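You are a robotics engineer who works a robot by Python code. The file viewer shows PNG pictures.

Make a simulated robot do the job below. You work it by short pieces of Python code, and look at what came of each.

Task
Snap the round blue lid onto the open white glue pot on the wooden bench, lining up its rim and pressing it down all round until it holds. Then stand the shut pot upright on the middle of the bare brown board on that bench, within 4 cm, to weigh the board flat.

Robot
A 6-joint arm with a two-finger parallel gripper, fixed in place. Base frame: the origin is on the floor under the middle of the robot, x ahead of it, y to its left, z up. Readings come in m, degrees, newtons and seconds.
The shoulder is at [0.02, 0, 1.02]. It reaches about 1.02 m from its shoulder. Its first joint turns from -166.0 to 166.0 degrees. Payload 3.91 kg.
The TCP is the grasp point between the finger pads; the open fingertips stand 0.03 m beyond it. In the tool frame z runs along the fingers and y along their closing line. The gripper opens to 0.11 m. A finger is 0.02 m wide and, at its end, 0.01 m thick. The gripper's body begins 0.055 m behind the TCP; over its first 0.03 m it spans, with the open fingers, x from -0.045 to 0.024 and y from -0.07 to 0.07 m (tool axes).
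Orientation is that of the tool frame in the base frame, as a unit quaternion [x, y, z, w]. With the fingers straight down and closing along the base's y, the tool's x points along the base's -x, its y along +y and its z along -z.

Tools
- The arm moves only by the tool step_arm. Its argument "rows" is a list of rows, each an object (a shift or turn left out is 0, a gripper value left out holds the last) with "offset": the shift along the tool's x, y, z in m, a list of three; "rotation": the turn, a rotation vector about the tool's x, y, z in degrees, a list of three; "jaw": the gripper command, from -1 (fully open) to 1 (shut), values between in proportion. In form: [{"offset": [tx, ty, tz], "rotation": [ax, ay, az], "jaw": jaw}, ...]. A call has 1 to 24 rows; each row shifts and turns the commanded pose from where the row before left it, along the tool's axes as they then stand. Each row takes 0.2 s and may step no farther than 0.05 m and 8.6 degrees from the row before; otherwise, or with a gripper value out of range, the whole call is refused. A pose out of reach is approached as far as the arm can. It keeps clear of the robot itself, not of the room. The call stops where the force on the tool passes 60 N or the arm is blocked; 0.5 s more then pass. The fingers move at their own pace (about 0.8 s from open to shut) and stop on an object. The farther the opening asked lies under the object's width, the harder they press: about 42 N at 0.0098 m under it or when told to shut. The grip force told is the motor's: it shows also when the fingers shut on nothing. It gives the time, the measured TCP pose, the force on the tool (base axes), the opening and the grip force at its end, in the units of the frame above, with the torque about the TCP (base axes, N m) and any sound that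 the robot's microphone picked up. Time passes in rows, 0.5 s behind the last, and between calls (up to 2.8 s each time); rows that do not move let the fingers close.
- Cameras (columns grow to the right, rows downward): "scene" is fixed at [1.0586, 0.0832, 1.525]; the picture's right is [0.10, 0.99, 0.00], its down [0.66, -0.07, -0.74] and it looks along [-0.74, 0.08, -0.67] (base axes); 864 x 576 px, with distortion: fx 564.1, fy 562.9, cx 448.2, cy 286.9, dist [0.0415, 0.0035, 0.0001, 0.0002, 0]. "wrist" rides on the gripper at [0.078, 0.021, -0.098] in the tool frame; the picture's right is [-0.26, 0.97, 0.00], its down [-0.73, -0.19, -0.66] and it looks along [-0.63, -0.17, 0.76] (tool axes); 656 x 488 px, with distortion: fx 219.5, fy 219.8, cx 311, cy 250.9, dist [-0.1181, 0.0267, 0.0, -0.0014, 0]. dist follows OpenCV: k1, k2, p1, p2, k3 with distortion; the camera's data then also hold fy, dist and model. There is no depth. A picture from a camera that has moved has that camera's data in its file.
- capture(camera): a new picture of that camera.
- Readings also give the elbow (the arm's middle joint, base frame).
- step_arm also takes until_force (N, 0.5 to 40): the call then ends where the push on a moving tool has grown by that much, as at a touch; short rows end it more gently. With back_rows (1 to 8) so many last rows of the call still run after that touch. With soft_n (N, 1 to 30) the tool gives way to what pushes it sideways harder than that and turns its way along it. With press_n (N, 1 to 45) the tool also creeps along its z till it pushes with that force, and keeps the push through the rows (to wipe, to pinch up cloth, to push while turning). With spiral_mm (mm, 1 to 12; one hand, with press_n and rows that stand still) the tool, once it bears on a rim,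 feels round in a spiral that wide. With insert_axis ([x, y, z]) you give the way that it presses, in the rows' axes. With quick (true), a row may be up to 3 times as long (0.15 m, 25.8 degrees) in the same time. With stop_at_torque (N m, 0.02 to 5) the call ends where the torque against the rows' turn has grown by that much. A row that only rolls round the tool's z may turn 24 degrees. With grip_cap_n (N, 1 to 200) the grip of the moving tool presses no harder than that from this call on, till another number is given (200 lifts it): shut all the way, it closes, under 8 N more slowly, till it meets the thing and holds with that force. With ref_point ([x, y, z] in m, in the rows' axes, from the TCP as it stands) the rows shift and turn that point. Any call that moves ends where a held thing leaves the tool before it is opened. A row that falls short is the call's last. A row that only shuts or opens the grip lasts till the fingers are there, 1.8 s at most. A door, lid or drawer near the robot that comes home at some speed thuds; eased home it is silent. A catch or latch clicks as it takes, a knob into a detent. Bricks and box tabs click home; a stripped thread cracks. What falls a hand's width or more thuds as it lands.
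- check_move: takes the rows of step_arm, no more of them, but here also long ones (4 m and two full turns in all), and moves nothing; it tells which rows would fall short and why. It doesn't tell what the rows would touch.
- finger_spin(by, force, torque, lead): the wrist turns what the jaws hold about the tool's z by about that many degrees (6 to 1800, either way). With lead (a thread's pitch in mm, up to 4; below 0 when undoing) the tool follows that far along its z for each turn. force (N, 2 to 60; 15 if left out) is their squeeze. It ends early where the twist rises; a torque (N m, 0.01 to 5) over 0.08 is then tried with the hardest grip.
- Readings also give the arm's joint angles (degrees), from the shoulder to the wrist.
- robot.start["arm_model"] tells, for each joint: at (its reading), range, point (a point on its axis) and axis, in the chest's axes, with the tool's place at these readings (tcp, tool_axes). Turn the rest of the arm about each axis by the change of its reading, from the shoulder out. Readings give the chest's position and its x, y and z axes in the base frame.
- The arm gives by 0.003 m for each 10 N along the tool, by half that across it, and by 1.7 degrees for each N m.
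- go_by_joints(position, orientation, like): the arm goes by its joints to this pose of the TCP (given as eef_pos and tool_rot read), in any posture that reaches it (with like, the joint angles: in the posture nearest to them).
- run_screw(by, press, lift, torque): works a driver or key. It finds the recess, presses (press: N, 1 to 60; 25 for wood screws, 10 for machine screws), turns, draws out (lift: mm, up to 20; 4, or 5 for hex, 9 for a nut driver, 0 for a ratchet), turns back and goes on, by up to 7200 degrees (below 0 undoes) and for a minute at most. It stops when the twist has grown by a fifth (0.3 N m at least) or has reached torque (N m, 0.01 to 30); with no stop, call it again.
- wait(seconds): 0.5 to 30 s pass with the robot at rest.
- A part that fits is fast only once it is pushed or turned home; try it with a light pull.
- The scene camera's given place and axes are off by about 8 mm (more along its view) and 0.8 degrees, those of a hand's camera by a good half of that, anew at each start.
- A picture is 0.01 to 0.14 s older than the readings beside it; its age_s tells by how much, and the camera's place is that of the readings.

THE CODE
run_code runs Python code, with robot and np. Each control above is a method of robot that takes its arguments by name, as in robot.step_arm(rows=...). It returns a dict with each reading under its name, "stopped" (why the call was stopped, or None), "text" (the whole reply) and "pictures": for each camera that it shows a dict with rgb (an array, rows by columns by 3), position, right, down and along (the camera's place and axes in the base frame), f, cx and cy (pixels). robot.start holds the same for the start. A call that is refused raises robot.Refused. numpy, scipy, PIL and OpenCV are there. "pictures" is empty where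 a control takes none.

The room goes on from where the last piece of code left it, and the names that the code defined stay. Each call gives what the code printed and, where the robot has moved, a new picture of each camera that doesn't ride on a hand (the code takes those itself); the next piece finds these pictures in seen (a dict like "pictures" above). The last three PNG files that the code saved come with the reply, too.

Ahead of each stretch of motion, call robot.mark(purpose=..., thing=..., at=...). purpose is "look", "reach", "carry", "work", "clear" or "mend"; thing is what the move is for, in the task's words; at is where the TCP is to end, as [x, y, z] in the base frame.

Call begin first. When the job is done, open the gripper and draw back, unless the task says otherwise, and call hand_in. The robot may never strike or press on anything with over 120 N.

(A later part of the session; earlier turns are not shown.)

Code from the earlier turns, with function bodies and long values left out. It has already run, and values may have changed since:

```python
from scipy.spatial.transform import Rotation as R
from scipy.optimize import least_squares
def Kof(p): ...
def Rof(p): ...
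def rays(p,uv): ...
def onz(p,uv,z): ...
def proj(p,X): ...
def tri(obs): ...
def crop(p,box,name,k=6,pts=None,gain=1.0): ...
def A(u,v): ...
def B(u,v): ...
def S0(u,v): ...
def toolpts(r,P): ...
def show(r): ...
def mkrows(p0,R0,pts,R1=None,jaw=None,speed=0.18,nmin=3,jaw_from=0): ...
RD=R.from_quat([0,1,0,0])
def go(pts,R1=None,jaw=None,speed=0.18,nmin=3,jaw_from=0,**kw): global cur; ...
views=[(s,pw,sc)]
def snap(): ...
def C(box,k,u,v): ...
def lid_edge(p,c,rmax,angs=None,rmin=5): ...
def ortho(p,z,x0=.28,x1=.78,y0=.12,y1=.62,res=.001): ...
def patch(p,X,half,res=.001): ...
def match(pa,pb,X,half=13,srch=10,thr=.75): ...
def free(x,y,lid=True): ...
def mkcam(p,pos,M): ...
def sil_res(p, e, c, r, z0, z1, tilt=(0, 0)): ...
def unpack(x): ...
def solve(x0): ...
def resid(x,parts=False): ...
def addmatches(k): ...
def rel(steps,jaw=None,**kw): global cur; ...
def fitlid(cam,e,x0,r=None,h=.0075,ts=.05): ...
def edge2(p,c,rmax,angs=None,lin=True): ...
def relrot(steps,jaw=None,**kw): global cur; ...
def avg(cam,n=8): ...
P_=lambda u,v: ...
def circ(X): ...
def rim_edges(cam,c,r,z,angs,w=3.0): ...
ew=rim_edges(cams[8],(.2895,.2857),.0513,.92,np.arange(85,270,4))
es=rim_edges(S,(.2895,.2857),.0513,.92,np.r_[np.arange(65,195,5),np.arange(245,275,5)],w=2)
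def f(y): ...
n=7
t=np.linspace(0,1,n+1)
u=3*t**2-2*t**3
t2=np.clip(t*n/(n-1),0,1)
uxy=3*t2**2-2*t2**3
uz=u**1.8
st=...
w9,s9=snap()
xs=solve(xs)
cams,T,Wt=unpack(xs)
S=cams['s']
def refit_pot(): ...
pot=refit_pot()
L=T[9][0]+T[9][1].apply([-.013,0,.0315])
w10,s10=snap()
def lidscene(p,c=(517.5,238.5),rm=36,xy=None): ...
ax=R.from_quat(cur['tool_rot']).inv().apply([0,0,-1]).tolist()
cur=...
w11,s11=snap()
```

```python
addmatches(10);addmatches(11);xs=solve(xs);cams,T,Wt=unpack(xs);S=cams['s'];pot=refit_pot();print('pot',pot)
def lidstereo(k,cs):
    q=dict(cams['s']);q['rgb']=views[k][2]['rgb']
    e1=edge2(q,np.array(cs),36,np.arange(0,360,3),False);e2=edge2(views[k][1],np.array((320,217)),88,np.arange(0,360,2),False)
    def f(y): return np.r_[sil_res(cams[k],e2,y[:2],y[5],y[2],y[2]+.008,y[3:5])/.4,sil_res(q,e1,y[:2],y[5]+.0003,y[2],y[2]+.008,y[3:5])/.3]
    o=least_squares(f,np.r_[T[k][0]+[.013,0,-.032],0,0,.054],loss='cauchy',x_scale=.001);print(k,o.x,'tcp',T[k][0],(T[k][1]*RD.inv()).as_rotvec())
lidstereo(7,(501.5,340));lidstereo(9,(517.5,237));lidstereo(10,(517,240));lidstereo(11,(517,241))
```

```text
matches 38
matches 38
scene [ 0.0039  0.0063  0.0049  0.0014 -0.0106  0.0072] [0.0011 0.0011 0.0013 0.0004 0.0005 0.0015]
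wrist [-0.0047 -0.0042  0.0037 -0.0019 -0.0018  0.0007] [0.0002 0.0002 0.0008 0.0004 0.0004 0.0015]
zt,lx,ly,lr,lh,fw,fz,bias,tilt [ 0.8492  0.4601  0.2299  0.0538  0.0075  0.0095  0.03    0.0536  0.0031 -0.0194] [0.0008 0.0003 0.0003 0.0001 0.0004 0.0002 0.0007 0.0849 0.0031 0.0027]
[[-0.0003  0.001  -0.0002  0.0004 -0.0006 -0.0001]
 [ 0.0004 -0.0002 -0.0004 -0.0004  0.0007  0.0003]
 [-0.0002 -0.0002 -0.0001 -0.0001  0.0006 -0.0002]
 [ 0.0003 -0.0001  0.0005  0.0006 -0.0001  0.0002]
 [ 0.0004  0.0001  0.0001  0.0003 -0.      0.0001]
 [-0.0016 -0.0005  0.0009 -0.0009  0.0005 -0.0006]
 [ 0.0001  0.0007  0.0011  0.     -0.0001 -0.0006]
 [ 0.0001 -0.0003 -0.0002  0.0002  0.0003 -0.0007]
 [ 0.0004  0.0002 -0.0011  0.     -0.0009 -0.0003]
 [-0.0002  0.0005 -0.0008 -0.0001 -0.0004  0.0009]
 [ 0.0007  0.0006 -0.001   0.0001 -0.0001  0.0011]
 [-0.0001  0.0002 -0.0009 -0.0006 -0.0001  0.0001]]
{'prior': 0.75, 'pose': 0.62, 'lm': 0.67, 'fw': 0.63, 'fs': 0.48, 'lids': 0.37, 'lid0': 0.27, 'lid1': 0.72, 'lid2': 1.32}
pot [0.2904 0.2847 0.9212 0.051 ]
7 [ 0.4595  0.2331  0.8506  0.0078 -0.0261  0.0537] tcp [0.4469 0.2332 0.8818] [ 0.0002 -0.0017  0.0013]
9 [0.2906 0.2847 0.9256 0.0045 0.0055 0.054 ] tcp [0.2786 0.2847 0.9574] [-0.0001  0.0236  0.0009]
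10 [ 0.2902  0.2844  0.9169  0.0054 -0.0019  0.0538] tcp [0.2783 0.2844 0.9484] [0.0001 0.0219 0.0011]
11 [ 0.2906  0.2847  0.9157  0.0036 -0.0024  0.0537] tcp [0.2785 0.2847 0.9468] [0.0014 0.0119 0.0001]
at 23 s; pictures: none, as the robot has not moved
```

```python
robot.mark(purpose='work',thing='round blue lid on the glue pot, light pull',at=[0.2783,0.2845,0.955])
rel([[0,0,.004],[0,0,.005],[0,0,.004],[0,0,.003],[0,0,.002],[0,0,.001],[0,0,0],[0,0,0],[0,0,0],[0,0,0]])
w12,s12=snap();print(w12['position'])
crop(w12,(150,20,450,320),'a.png',4,gain=1.3)
crop(s12,(460,180,580,300),'b.png',9,gain=1.6)
addmatches(12);xs=solve(xs);cams,T,Wt=unpack(xs);lidstereo(12,(517.5,238))
```

```text
time: 24.8
eef_pos: [0.2783, 0.2848, 0.9494]
tool_rot: [-0.001, 1.0, -0.001, -0.012]
contact_force: [-0.8, -0.7, -3.0]
mean force: [-0.34, 0.09, -2.94]
moment: [0.0, 0.05, 0.0]
opening: 0.1081
grasp_force: 41.1
joint angles: [-47.3, 17.2, 0.0, 111.8, 1.3, 52.0, 46.5]
elbow: [0.0841, 0.0689, 1.4295]
joints allow a turn about the tool's z of: [120.0, -220.0]
chest position: [-0.0008, 0.0008, 1.0194]
chest axes: [[1.0, 0.0, 0.0], [0.0, 1.0, 0.0], [0.0, 0.0, 1.0]]
[0.2036 0.3049 1.0487]
matches 40
scene [ 0.0038  0.0065  0.0048  0.0013 -0.0106  0.0075] [0.0011 0.001  0.0012 0.0003 0.0005 0.0014]
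wrist [-0.0047 -0.0043  0.0038 -0.002  -0.0018  0.0006] [0.0002 0.0002 0.0008 0.0004 0.0004 0.0014]
zt,lx,ly,lr,lh,fw,fz,bias,tilt [ 0.8491  0.4601  0.2298  0.0538  0.0075  0.0095  0.03    0.0561  0.0031 -0.0194] [0.0008 0.0003 0.0003 0.0001 0.0004 0.0002 0.0007 0.0849 0.0031 0.0027]
[[-0.0003  0.001  -0.0003  0.0003 -0.0006 -0.0001]
 [ 0.0004 -0.0002 -0.0005 -0.0004  0.0008  0.0003]
 [-0.0002 -0.0002 -0.0002 -0.0001  0.0006 -0.0001]
 [ 0.0003 -0.0001  0.0005  0.0006 -0.      0.0003]
 [ 0.0004  0.0001  0.0001  0.0002  0.      0.0001]
 [-0.0016 -0.0005  0.0009 -0.001   0.0006 -0.0005]
 [ 0.0001  0.0007  0.0011 -0.     -0.0001 -0.0005]
 [ 0.0001 -0.0003 -0.0002  0.0001  0.0003 -0.0006]
 [ 0.0004  0.0001 -0.0012 -0.     -0.0008 -0.0002]
 [-0.0002  0.0004 -0.0009 -0.0002 -0.0004  0.0009]
 [ 0.0007  0.0006 -0.001   0.0001 -0.0001  0.0012]
 [-0.0001  0.0001 -0.001  -0.0006 -0.0001  0.0001]
 [ 0.0003  0.      0.0003  0.0007 -0.0002 -0.0004]]
{'prior': 0.75, 'pose': 0.62, 'lm': 0.7, 'fw': 0.63, 'fs': 0.48, 'lids': 0.37, 'lid0': 0.27, 'lid1': 0.72, 'lid2': 1.32}
12 [0.2904 0.2847 0.9184 0.0029 0.002  0.0537] tcp [0.2786 0.2848 0.9497] [-0.0012  0.0238  0.0016]
at 25 s; pictures: scene, a.png, b.png
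```

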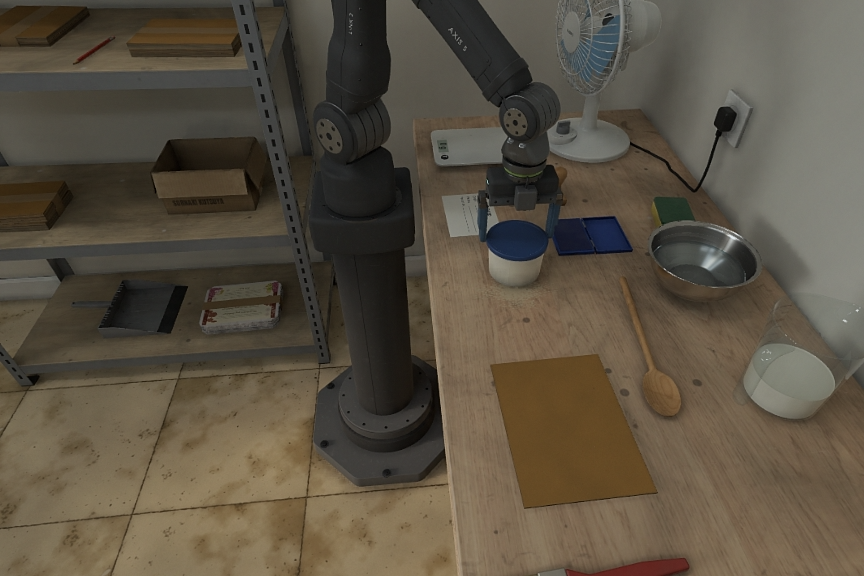

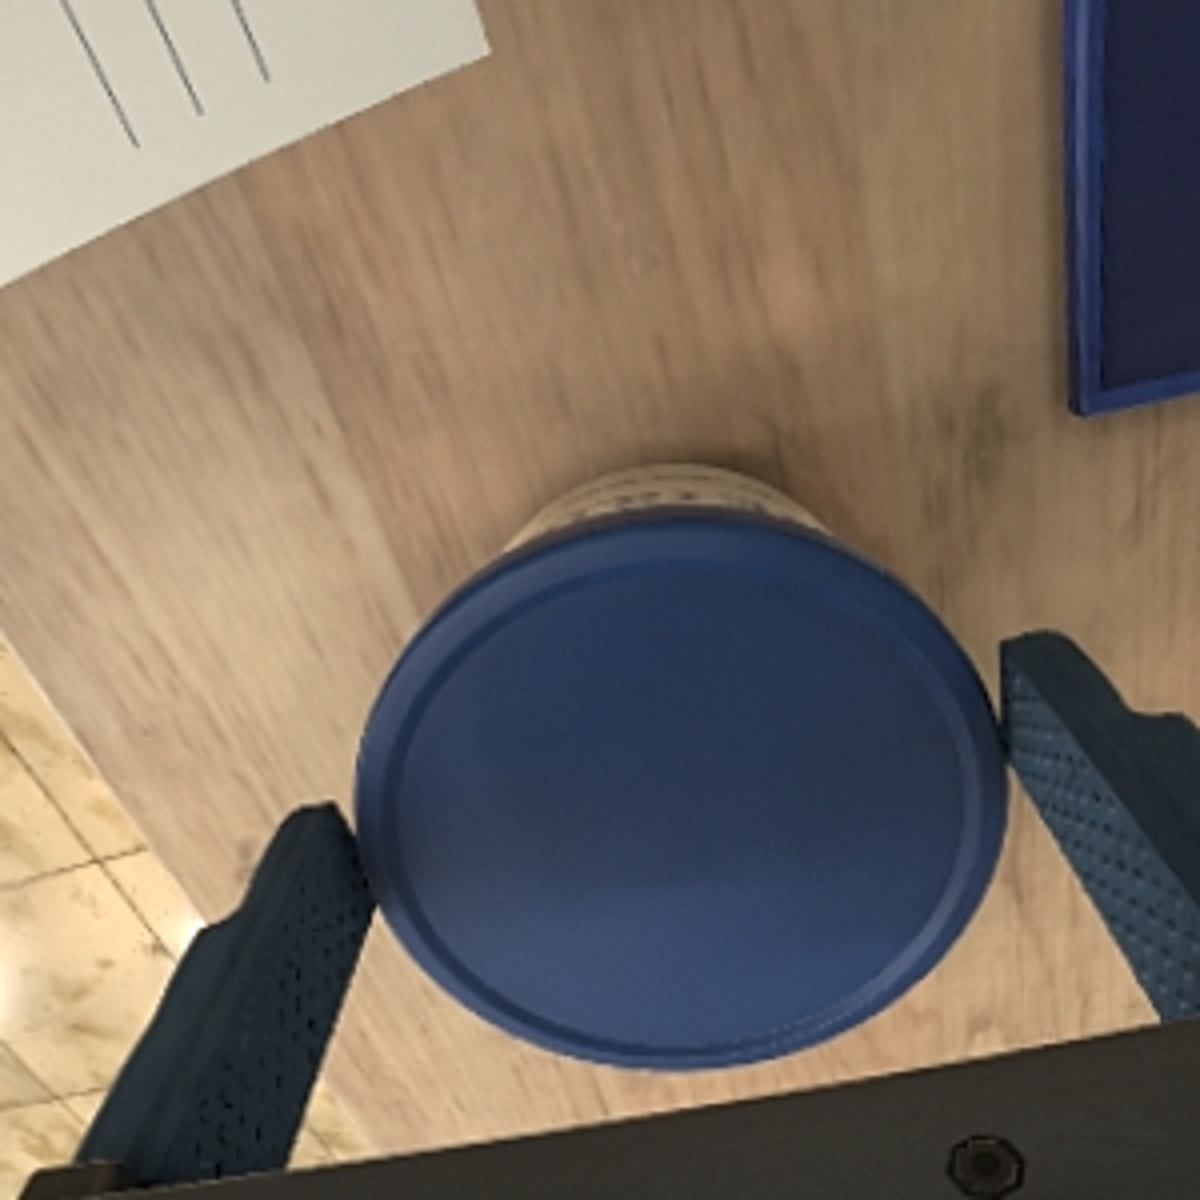

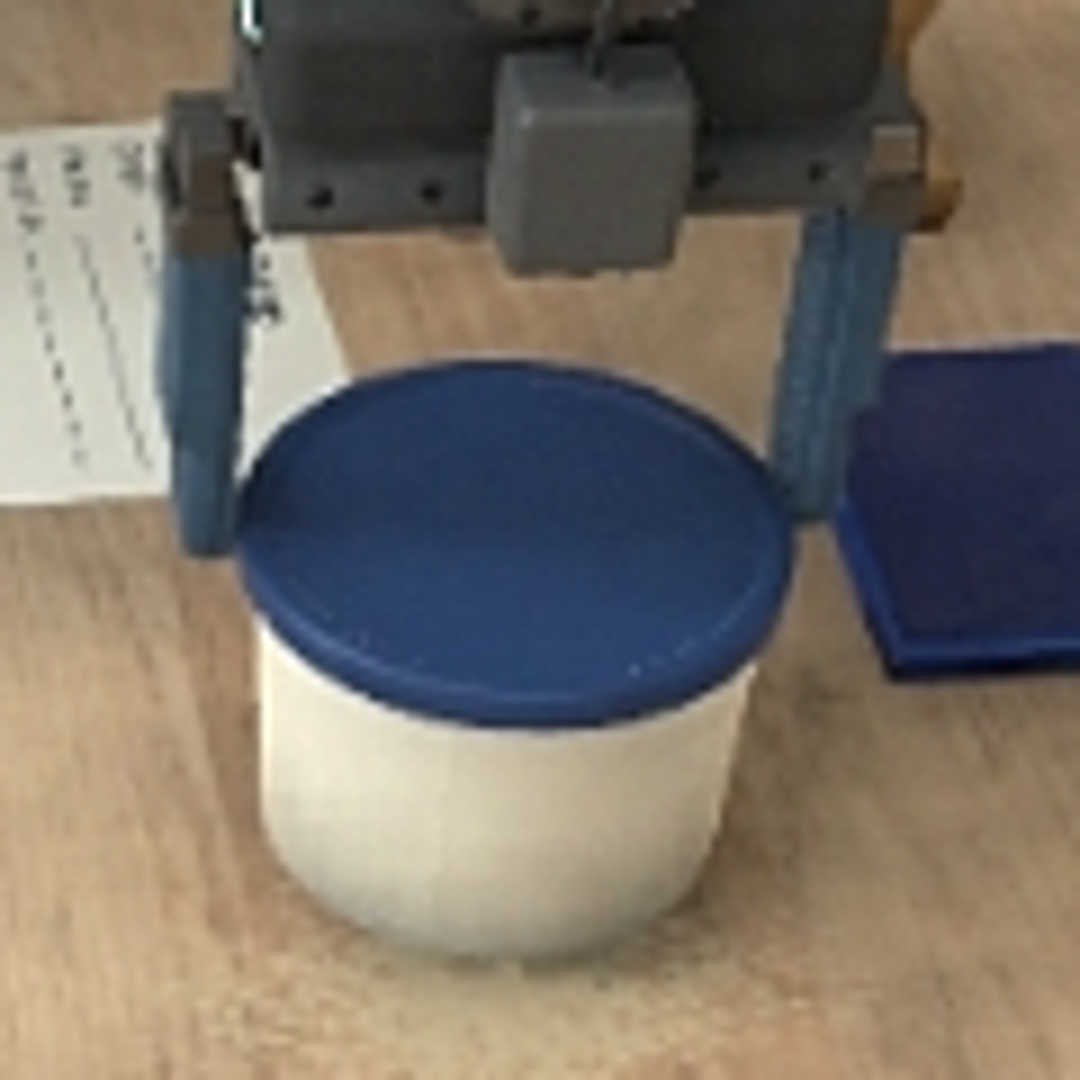

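```python
S=cams['s']
bc=onz(S,[B(713,269),B(1012,960),B(346,1039),(490.3,364.3)],xs[12]+.002);print(bc,bc.mean(0))
mid=bc.mean(0)
tx,ty=mid[0]-.0118,mid[1]
robot.mark(purpose='carry',thing='shut glue pot',at=[float(tx),float(ty),0.949])
go([[0.283,0.285,0.968],[0.33,0.287,0.969],[tx-.05,ty-.002,0.969],[tx,ty,0.967],[tx,ty,0.958]],speed=.16)
w13,s13=snap()
crop(w13,(0,0,656,488),'a.png',2,gain=1.3)
```

```text
[[0.501  0.3797 0.8511]
 [0.7318 0.3879 0.8511]
 [0.7379 0.2161 0.8511]
 [0.5078 0.209  0.8511]] [0.6196 0.2982 0.8511]
time: 28.7
eef_pos: [0.6074, 0.2976, 0.9603]
tool_rot: [0.0, 1.0, -0.001, -0.011]
contact_force: [0.6, -0.5, -2.6]
moment: [0.02, 0.05, -0.01]
opening: 0.1081
grasp_force: 41.1
joint angles: [-26.7, 48.2, 0.0, 60.5, 0.4, 72.4, 26.5]
elbow: [0.2823, 0.133, 1.3226]
joints allow a turn about the tool's z of: [140.0, -200.0]
chest position: [-0.0007, 0.0008, 1.0194]
chest axes: [[1.0, 0.0, -0.0001], [0.0, 1.0, 0.0], [0.0001, 0.0, 1.0]]
at 29 s; pictures: scene, a.png
```

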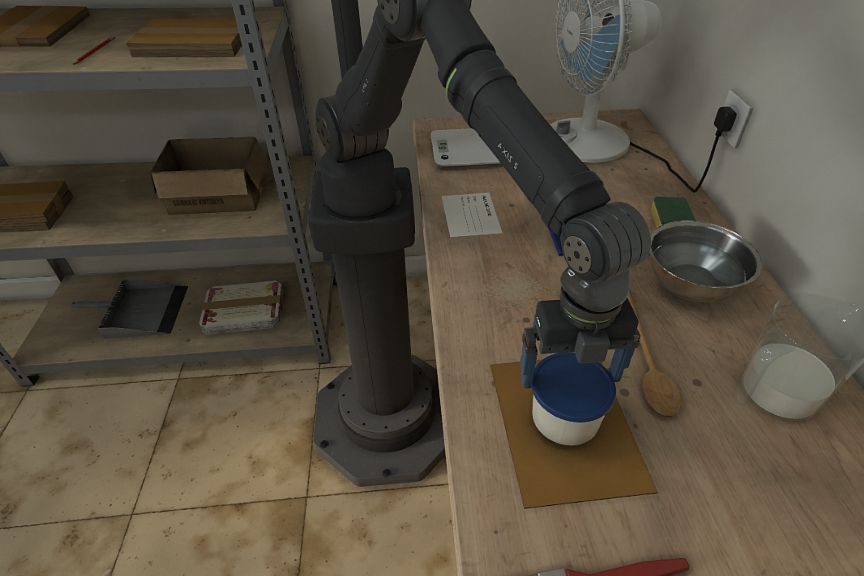

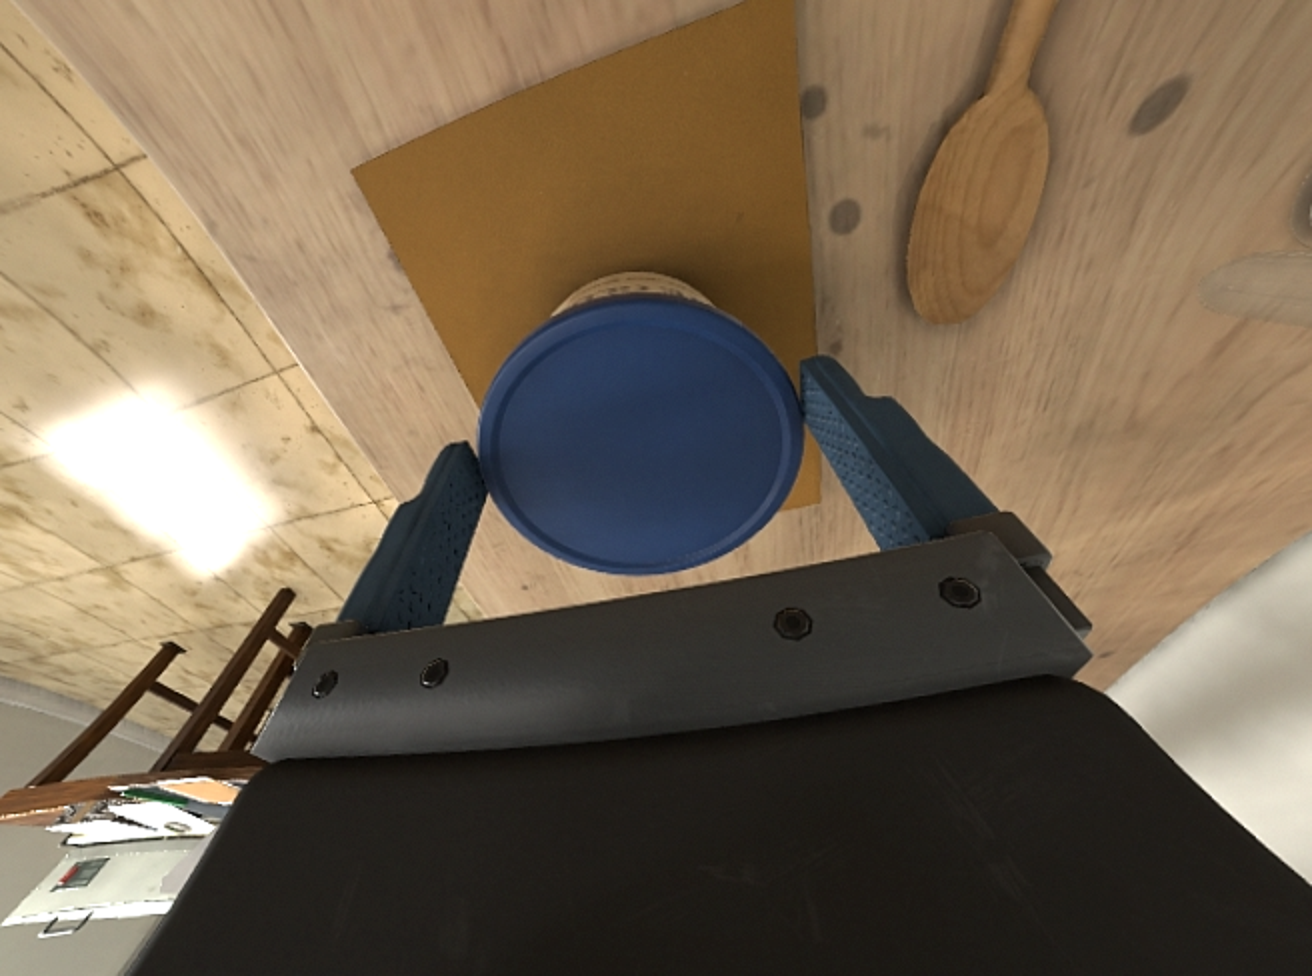

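```python
rel([[0,0,-.003]]*3+[[0,0,-.002]]*4,until_force=4.5)
```

```text
time: 30.6
eef_pos: [0.6075, 0.2986, 0.95]
tool_rot: [0.0, 1.0, -0.001, -0.011]
contact_force: [-0.1, 0.6, -1.9]
moment: [0.01, 0.03, -0.02]
opening: 0.1081
grasp_force: 41.1
joint angles: [-26.7, 48.8, 0.0, 61.2, 0.4, 71.1, 26.6]
elbow: [0.2818, 0.1338, 1.3195]
joints allow a turn about the tool's z of: [140.0, -200.0]
chest position: [-0.0008, 0.0008, 1.0194]
chest axes: [[1.0, 0.0, 0.0], [0.0, 1.0, 0.0], [0.0, 0.0, 1.0]]
stopped in row 7: the force on the tool changed by as much as was asked; the commanded pose now lies on the row's line, as far along as the tool got
at 31 s; pictures: scene
```

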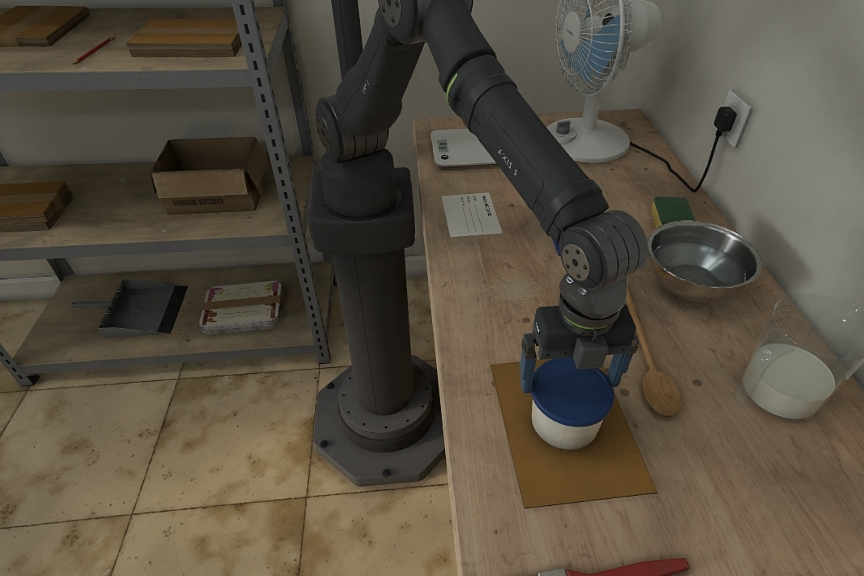

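```python
robot.mark(purpose='clear',thing='shut glue pot',at=[0.53,0.2986,1.06])
cur=robot.step_arm(rows=[{'offset':[0,0,.0007]},{'jaw':-1}]);show(cur)
if cur['opening']>.1093 and cur['grasp_force']<3:
    p=np.array(cur['eef_pos'])
    go([p+[-.04,0,.003],p+[-.078,0,.11]],jaw=-1,speed=.14)
w14,s14=snap()
crop(w14,(0,0,656,488),'a.png',2,gain=1.3)
crop(s14,(480,335,670,515),'b.png',6,gain=1.6)
```

```text
time: 31.3
eef_pos: [0.6079, 0.2969, 0.949]
tool_rot: [0.0, 1.0, -0.001, -0.01]
contact_force: [0.5, -0.3, -0.4]
moment: [-0.02, -0.03, -0.02]
opening: 0.11
grasp_force: 0.2
joint angles: [-26.7, 48.8, 0.0, 61.2, 0.5, 71.0, 26.5]
elbow: [0.2827, 0.1309, 1.319]
joints allow a turn about the tool's z of: [140.0, -200.0]
chest position: [-0.0008, 0.0008, 1.0194]
chest axes: [[1.0, 0.0, 0.0], [0.0, 1.0, 0.0], [0.0, 0.0, 1.0]]
time: 33.4
eef_pos: [0.5298, 0.2973, 1.0593]
tool_rot: [0.0, 1.0, -0.001, -0.01]
contact_force: [-0.3, -0.6, -0.2]
moment: [0.0, 0.01, -0.01]
opening: 0.11
grasp_force: 0.1
joint angles: [-30.1, 34.3, 0.0, 68.9, 0.5, 77.9, 30.0]
elbow: [0.2014, 0.1056, 1.3817]
joints allow a turn about the tool's z of: [140.0, -200.0]
chest position: [-0.0008, 0.0008, 1.0194]
chest axes: [[1.0, 0.0, 0.0], [0.0, 1.0, 0.0], [0.0, 0.0, 1.0]]
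at 33 s; pictures: scene, a.png, b.png
```

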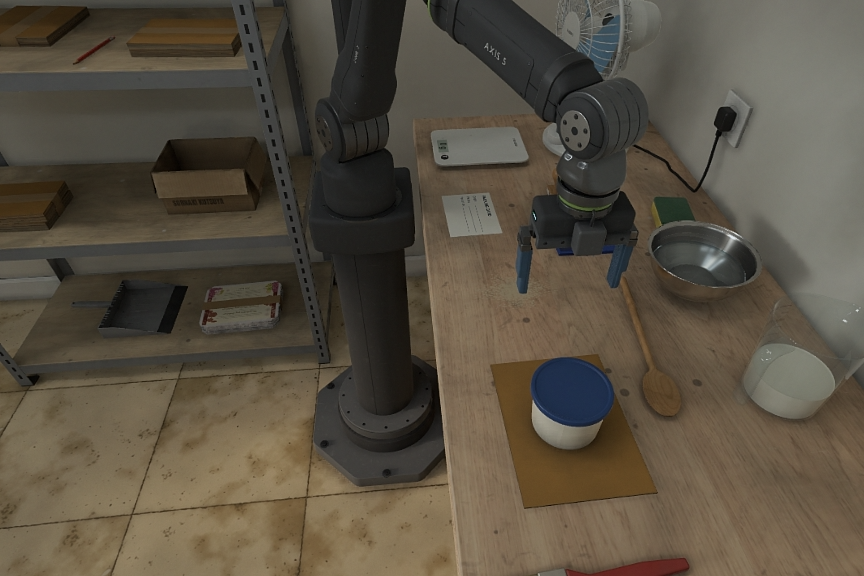

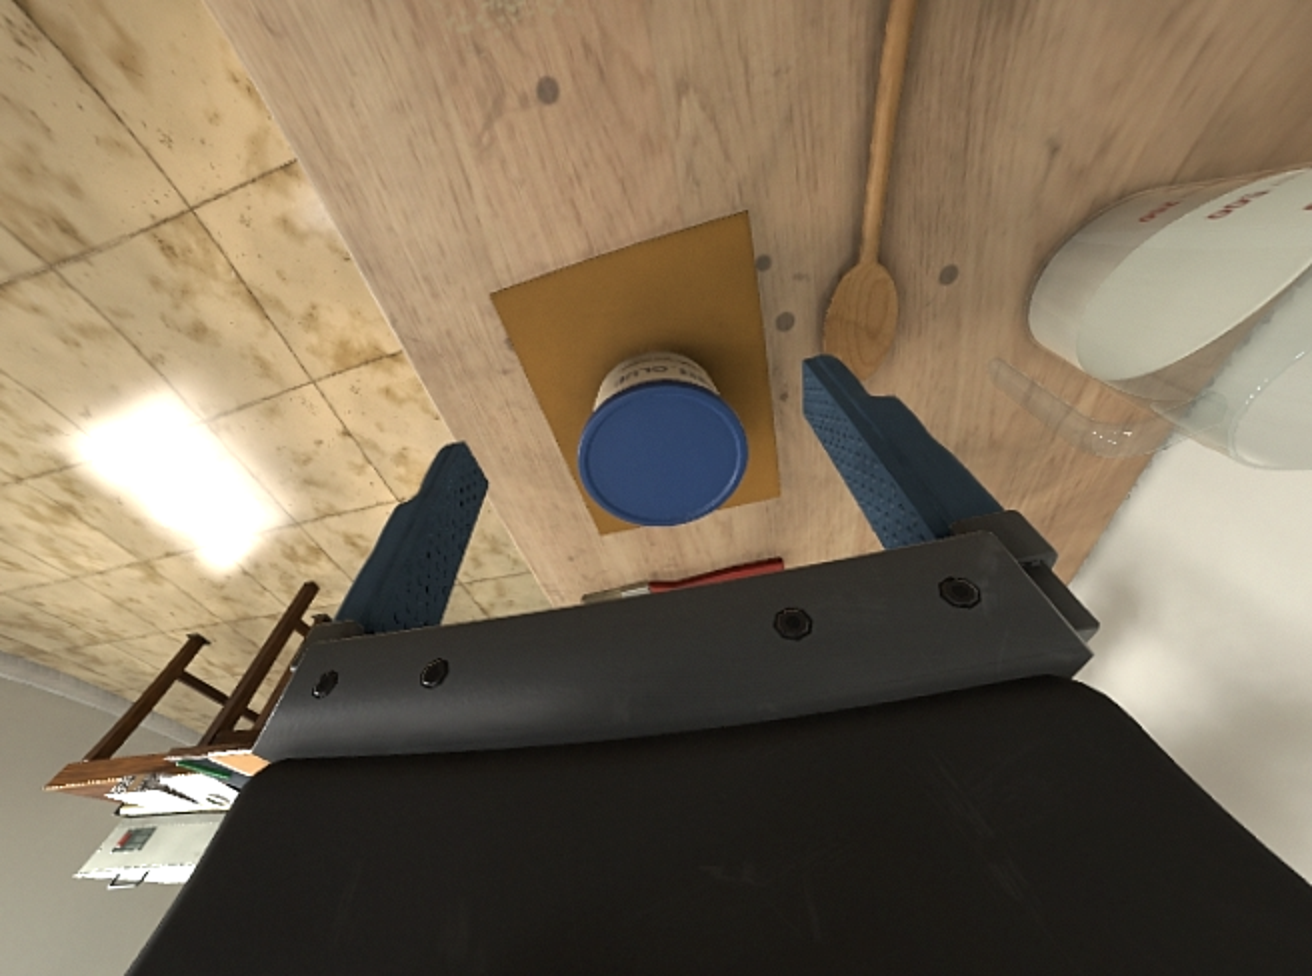

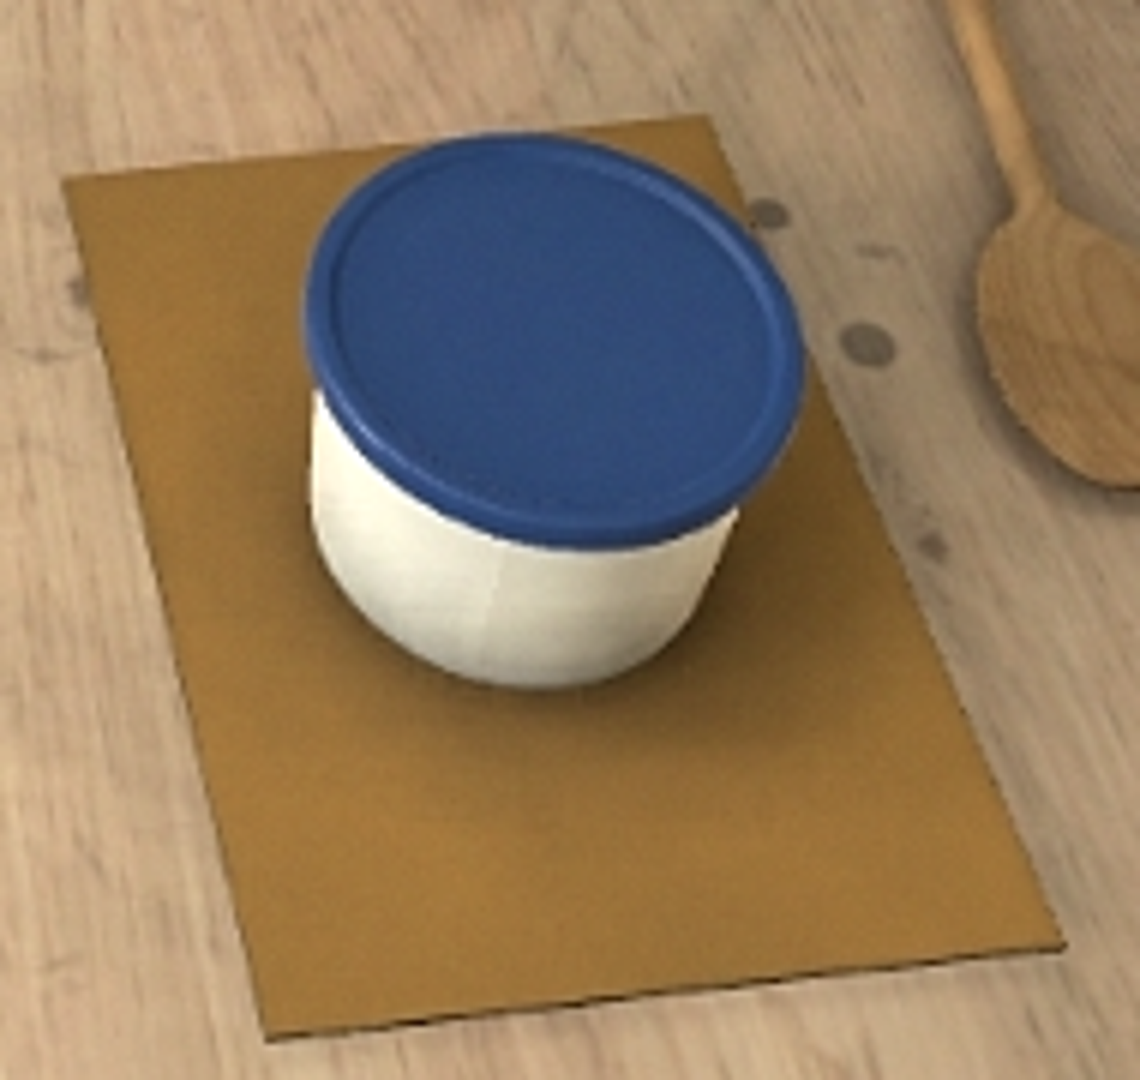

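```python
addmatches(14);xs=solve(xs);cams,T,Wt=unpack(xs)
q=dict(cams['s']);q['rgb']=s14['rgb']
e1=edge2(q,np.array((572,391.5)),48,np.arange(0,360,3),False);e2=edge2(w14,np.array((331,226)),48,np.arange(0,360,3),False)
def f(y): return np.r_[sil_res(cams[14],e2,y[:2],y[5],y[2],y[2]+.008,y[3:5])/.4,sil_res(q,e1,y[:2],y[5]+.0003,y[2],y[2]+.008,y[3:5])/.3]
o=least_squares(f,[.62,.298,.918,0,0,.054],loss='soft_l1',x_scale=.001)
print('lid',o.x,'off middle',o.x[:2]-mid[:2],'tilt deg',np.degrees(o.x[3:5]))
```

```text
matches 74
scene [ 0.004   0.0062  0.005   0.0015 -0.0106  0.0072] [0.001  0.001  0.0012 0.0003 0.0004 0.0014]
wrist [-0.0047 -0.0043  0.0037 -0.0021 -0.0018  0.0007] [0.0002 0.0002 0.0008 0.0004 0.0004 0.0014]
zt,lx,ly,lr,lh,fw,fz,bias,tilt [ 0.8492  0.4602  0.2298  0.0538  0.0075  0.0095  0.03    0.0526  0.0031 -0.0194] [0.0008 0.0003 0.0003 0.0001 0.0004 0.0002 0.0007 0.0848 0.0031 0.0027]
[[-0.0003  0.0009 -0.0002  0.0003 -0.0005 -0.0001]
 [ 0.0004 -0.0003 -0.0004 -0.0005  0.0008  0.0003]
 [-0.0002 -0.0002 -0.0001 -0.0002  0.0006 -0.0002]
 [ 0.0003 -0.0001  0.0005  0.0005 -0.      0.0002]
 [ 0.0004  0.0001  0.0001  0.0002  0.      0.0001]
 [-0.0015 -0.0005  0.0009 -0.0011  0.0006 -0.0006]
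 [ 0.0001  0.0007  0.0011 -0.     -0.     -0.0005]
 [ 0.0001 -0.0003 -0.0002  0.0001  0.0003 -0.0006]
 [ 0.0004  0.0002 -0.0011 -0.     -0.0009 -0.0002]
 [-0.0002  0.0005 -0.0008 -0.0002 -0.0004  0.0009]
 [ 0.0007  0.0006 -0.001   0.     -0.0001  0.0011]
 [-0.0001  0.0001 -0.0009 -0.0006 -0.0001  0.0001]
 [ 0.0002  0.      0.0004  0.0007 -0.0002 -0.0005]
 [ 0.0001 -0.0002 -0.      0.      0.      0.    ]
 [ 0.0002  0.0008 -0.0005  0.0004 -0.      0.0003]]
{'prior': 0.76, 'pose': 0.6, 'lm': 0.67, 'fw': 0.63, 'fs': 0.48, 'lids': 0.37, 'lid0': 0.27, 'lid1': 0.72, 'lid2': 1.32}
lid [ 0.6186  0.2975  0.9183  0.018  -0.0001  0.0536] off middle [-0.001  -0.0007] tilt deg [ 1.0304 -0.003 ]
at 33 s; pictures: none, as the robot has not moved
```

```python
sa=avg('scene');wa=avg('wrist')
def single(cam,rgb,c,rm,z,r):
    q=dict(cam);q['rgb']=rgb
    for nm,e in (('grad',lid_edge(q,np.array(c),rm,np.arange(0,360,2))),('area',edge2(q,np.array(c),rm,np.arange(0,360,2),False)),('lin',edge2(q,np.array(c),rm,np.arange(0,360,2),True))):
        o=least_squares(lambda y:sil_res(q,e,y[:2],y[2],z,z+.0084,y[3:5])/.3,[.62,.298,r,0,0],loss='soft_l1',x_scale=.001)
        print(nm,len(e),o.x[:3],np.degrees(o.x[3:]),np.median(abs(o.fun)).round(2))
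print('scene held');single(cams['s'],s13['rgb'],(573.5,387),48,.9285,.054)
print('scene now');single(cams['s'],sa['rgb'],(572,391.5),48,.918,.054)
print('wrist now');single(cams[14],wa['rgb'],(331,226),48,.918,.054)
a=np.radians(np.arange(0,360,4))
ring=lambda r,z:np.c_[.6188+r*np.cos(a),.2975+r*np.sin(a),np.full(len(a),z)]
crop(sa,(520,345,625,455),'a.png',10,proj(cams['s'],np.r_[ring(.054,.918),ring(.054,.9262)]),gain=1.7)
crop(wa,(280,168,385,272),'b.png',10,proj(cams[14],np.r_[ring(.054,.918),ring(.054,.9262)]),gain=1.7)
```

```text
scene held
grad 159 [0.6194 0.2966 0.0537] [-0.6352 -0.3886] 0.63
area 126 [0.6199 0.297  0.0534] [ 0.435  -0.8449] 0.49
lin 126 [0.62   0.2969 0.0533] [ 0.4476 -0.8177] 0.6
scene now
grad 180 [0.6187 0.2969 0.0536] [0.0129 0.2988] 0.33
area 147 [0.6185 0.2974 0.0535] [1.1181 0.6192] 0.42
lin 146 [0.6185 0.2974 0.0536] [0.9484 0.6366] 0.38
wrist now
grad 180 [0.6186 0.2971 0.0534] [ 0.1451 -0.4714] 0.46
area 155 [0.6186 0.2976 0.0534] [ 0.7949 -0.5574] 0.37
lin 156 [0.6186 0.2975 0.0534] [ 0.6475 -0.6502] 0.41
at 33 s; pictures: a.png, b.png
```

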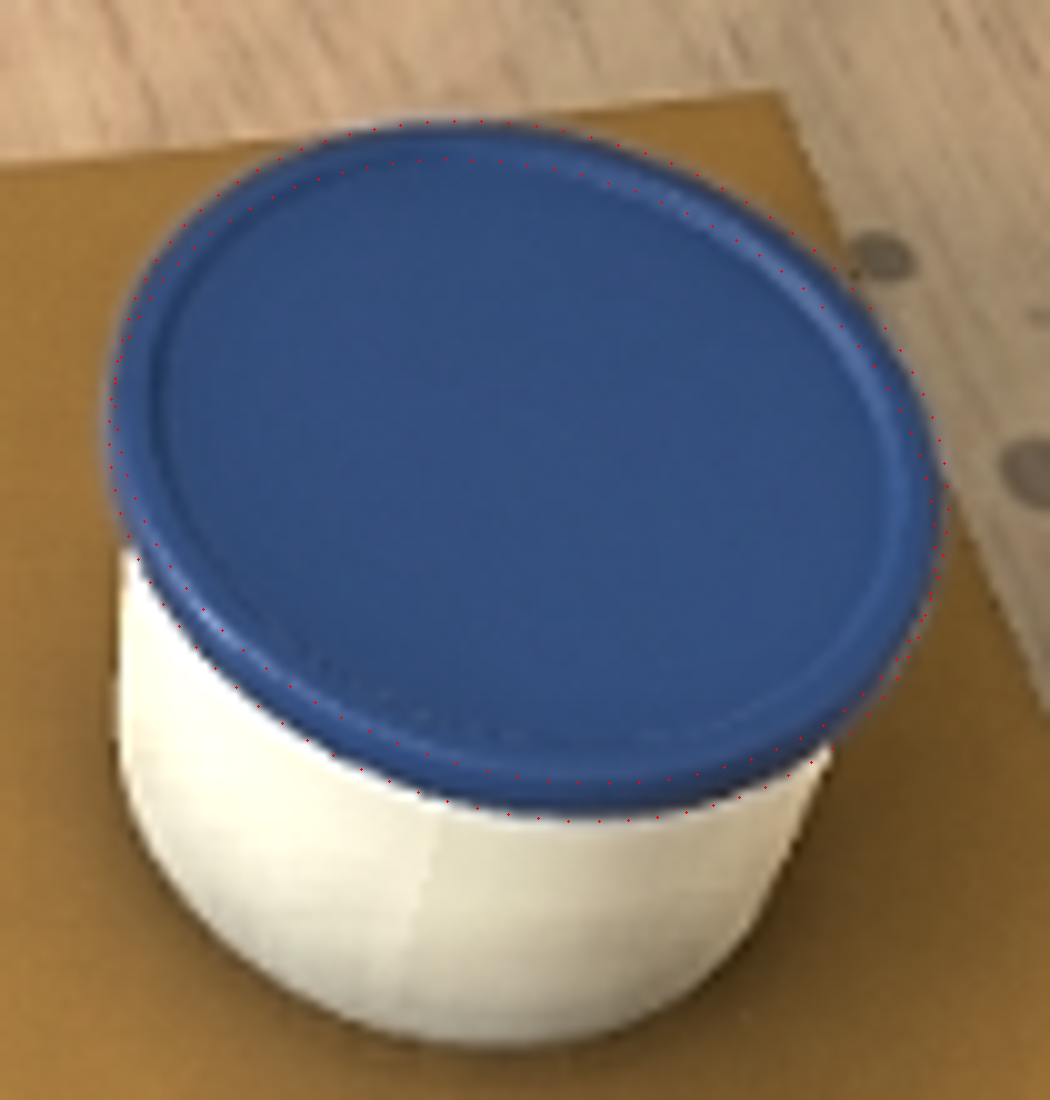

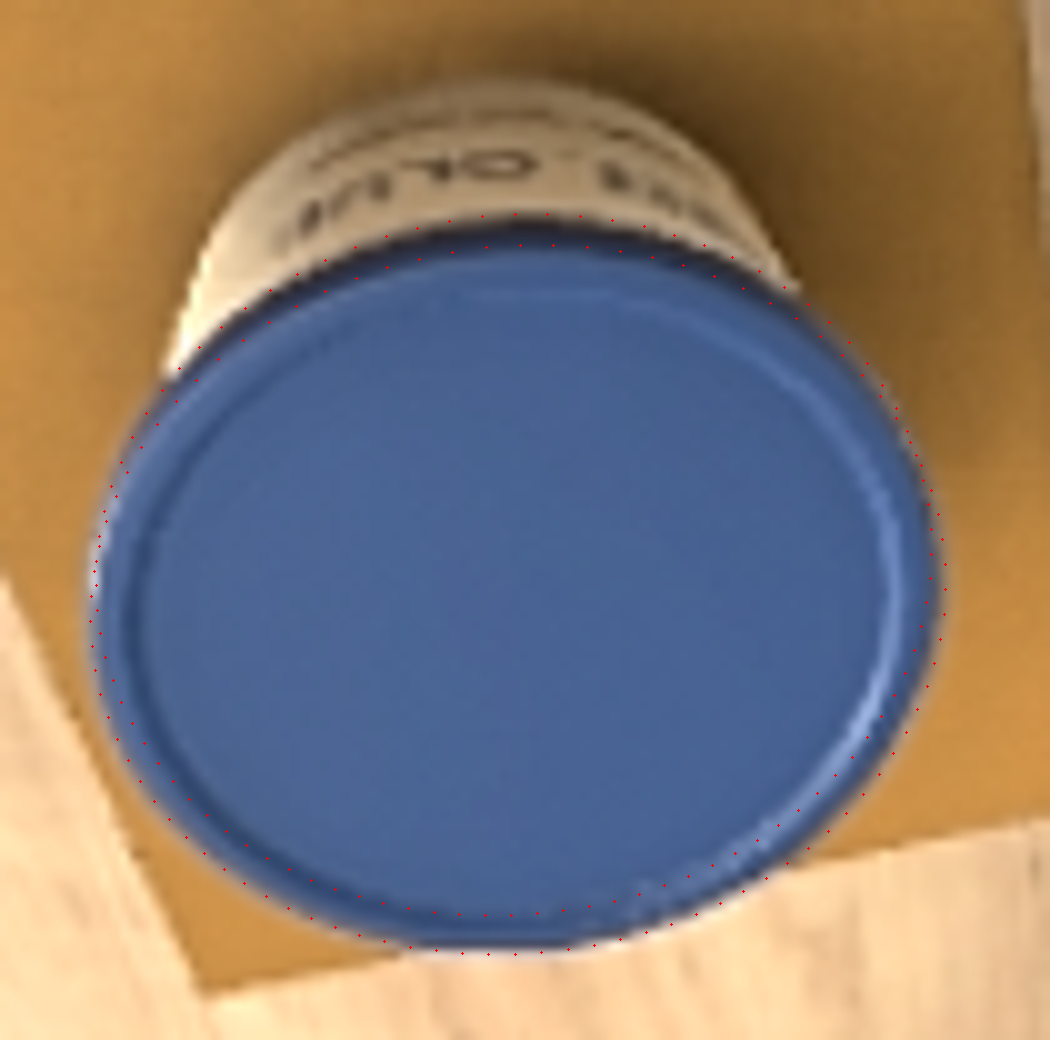

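Request:
hand_in()

```text
Handed in.
```

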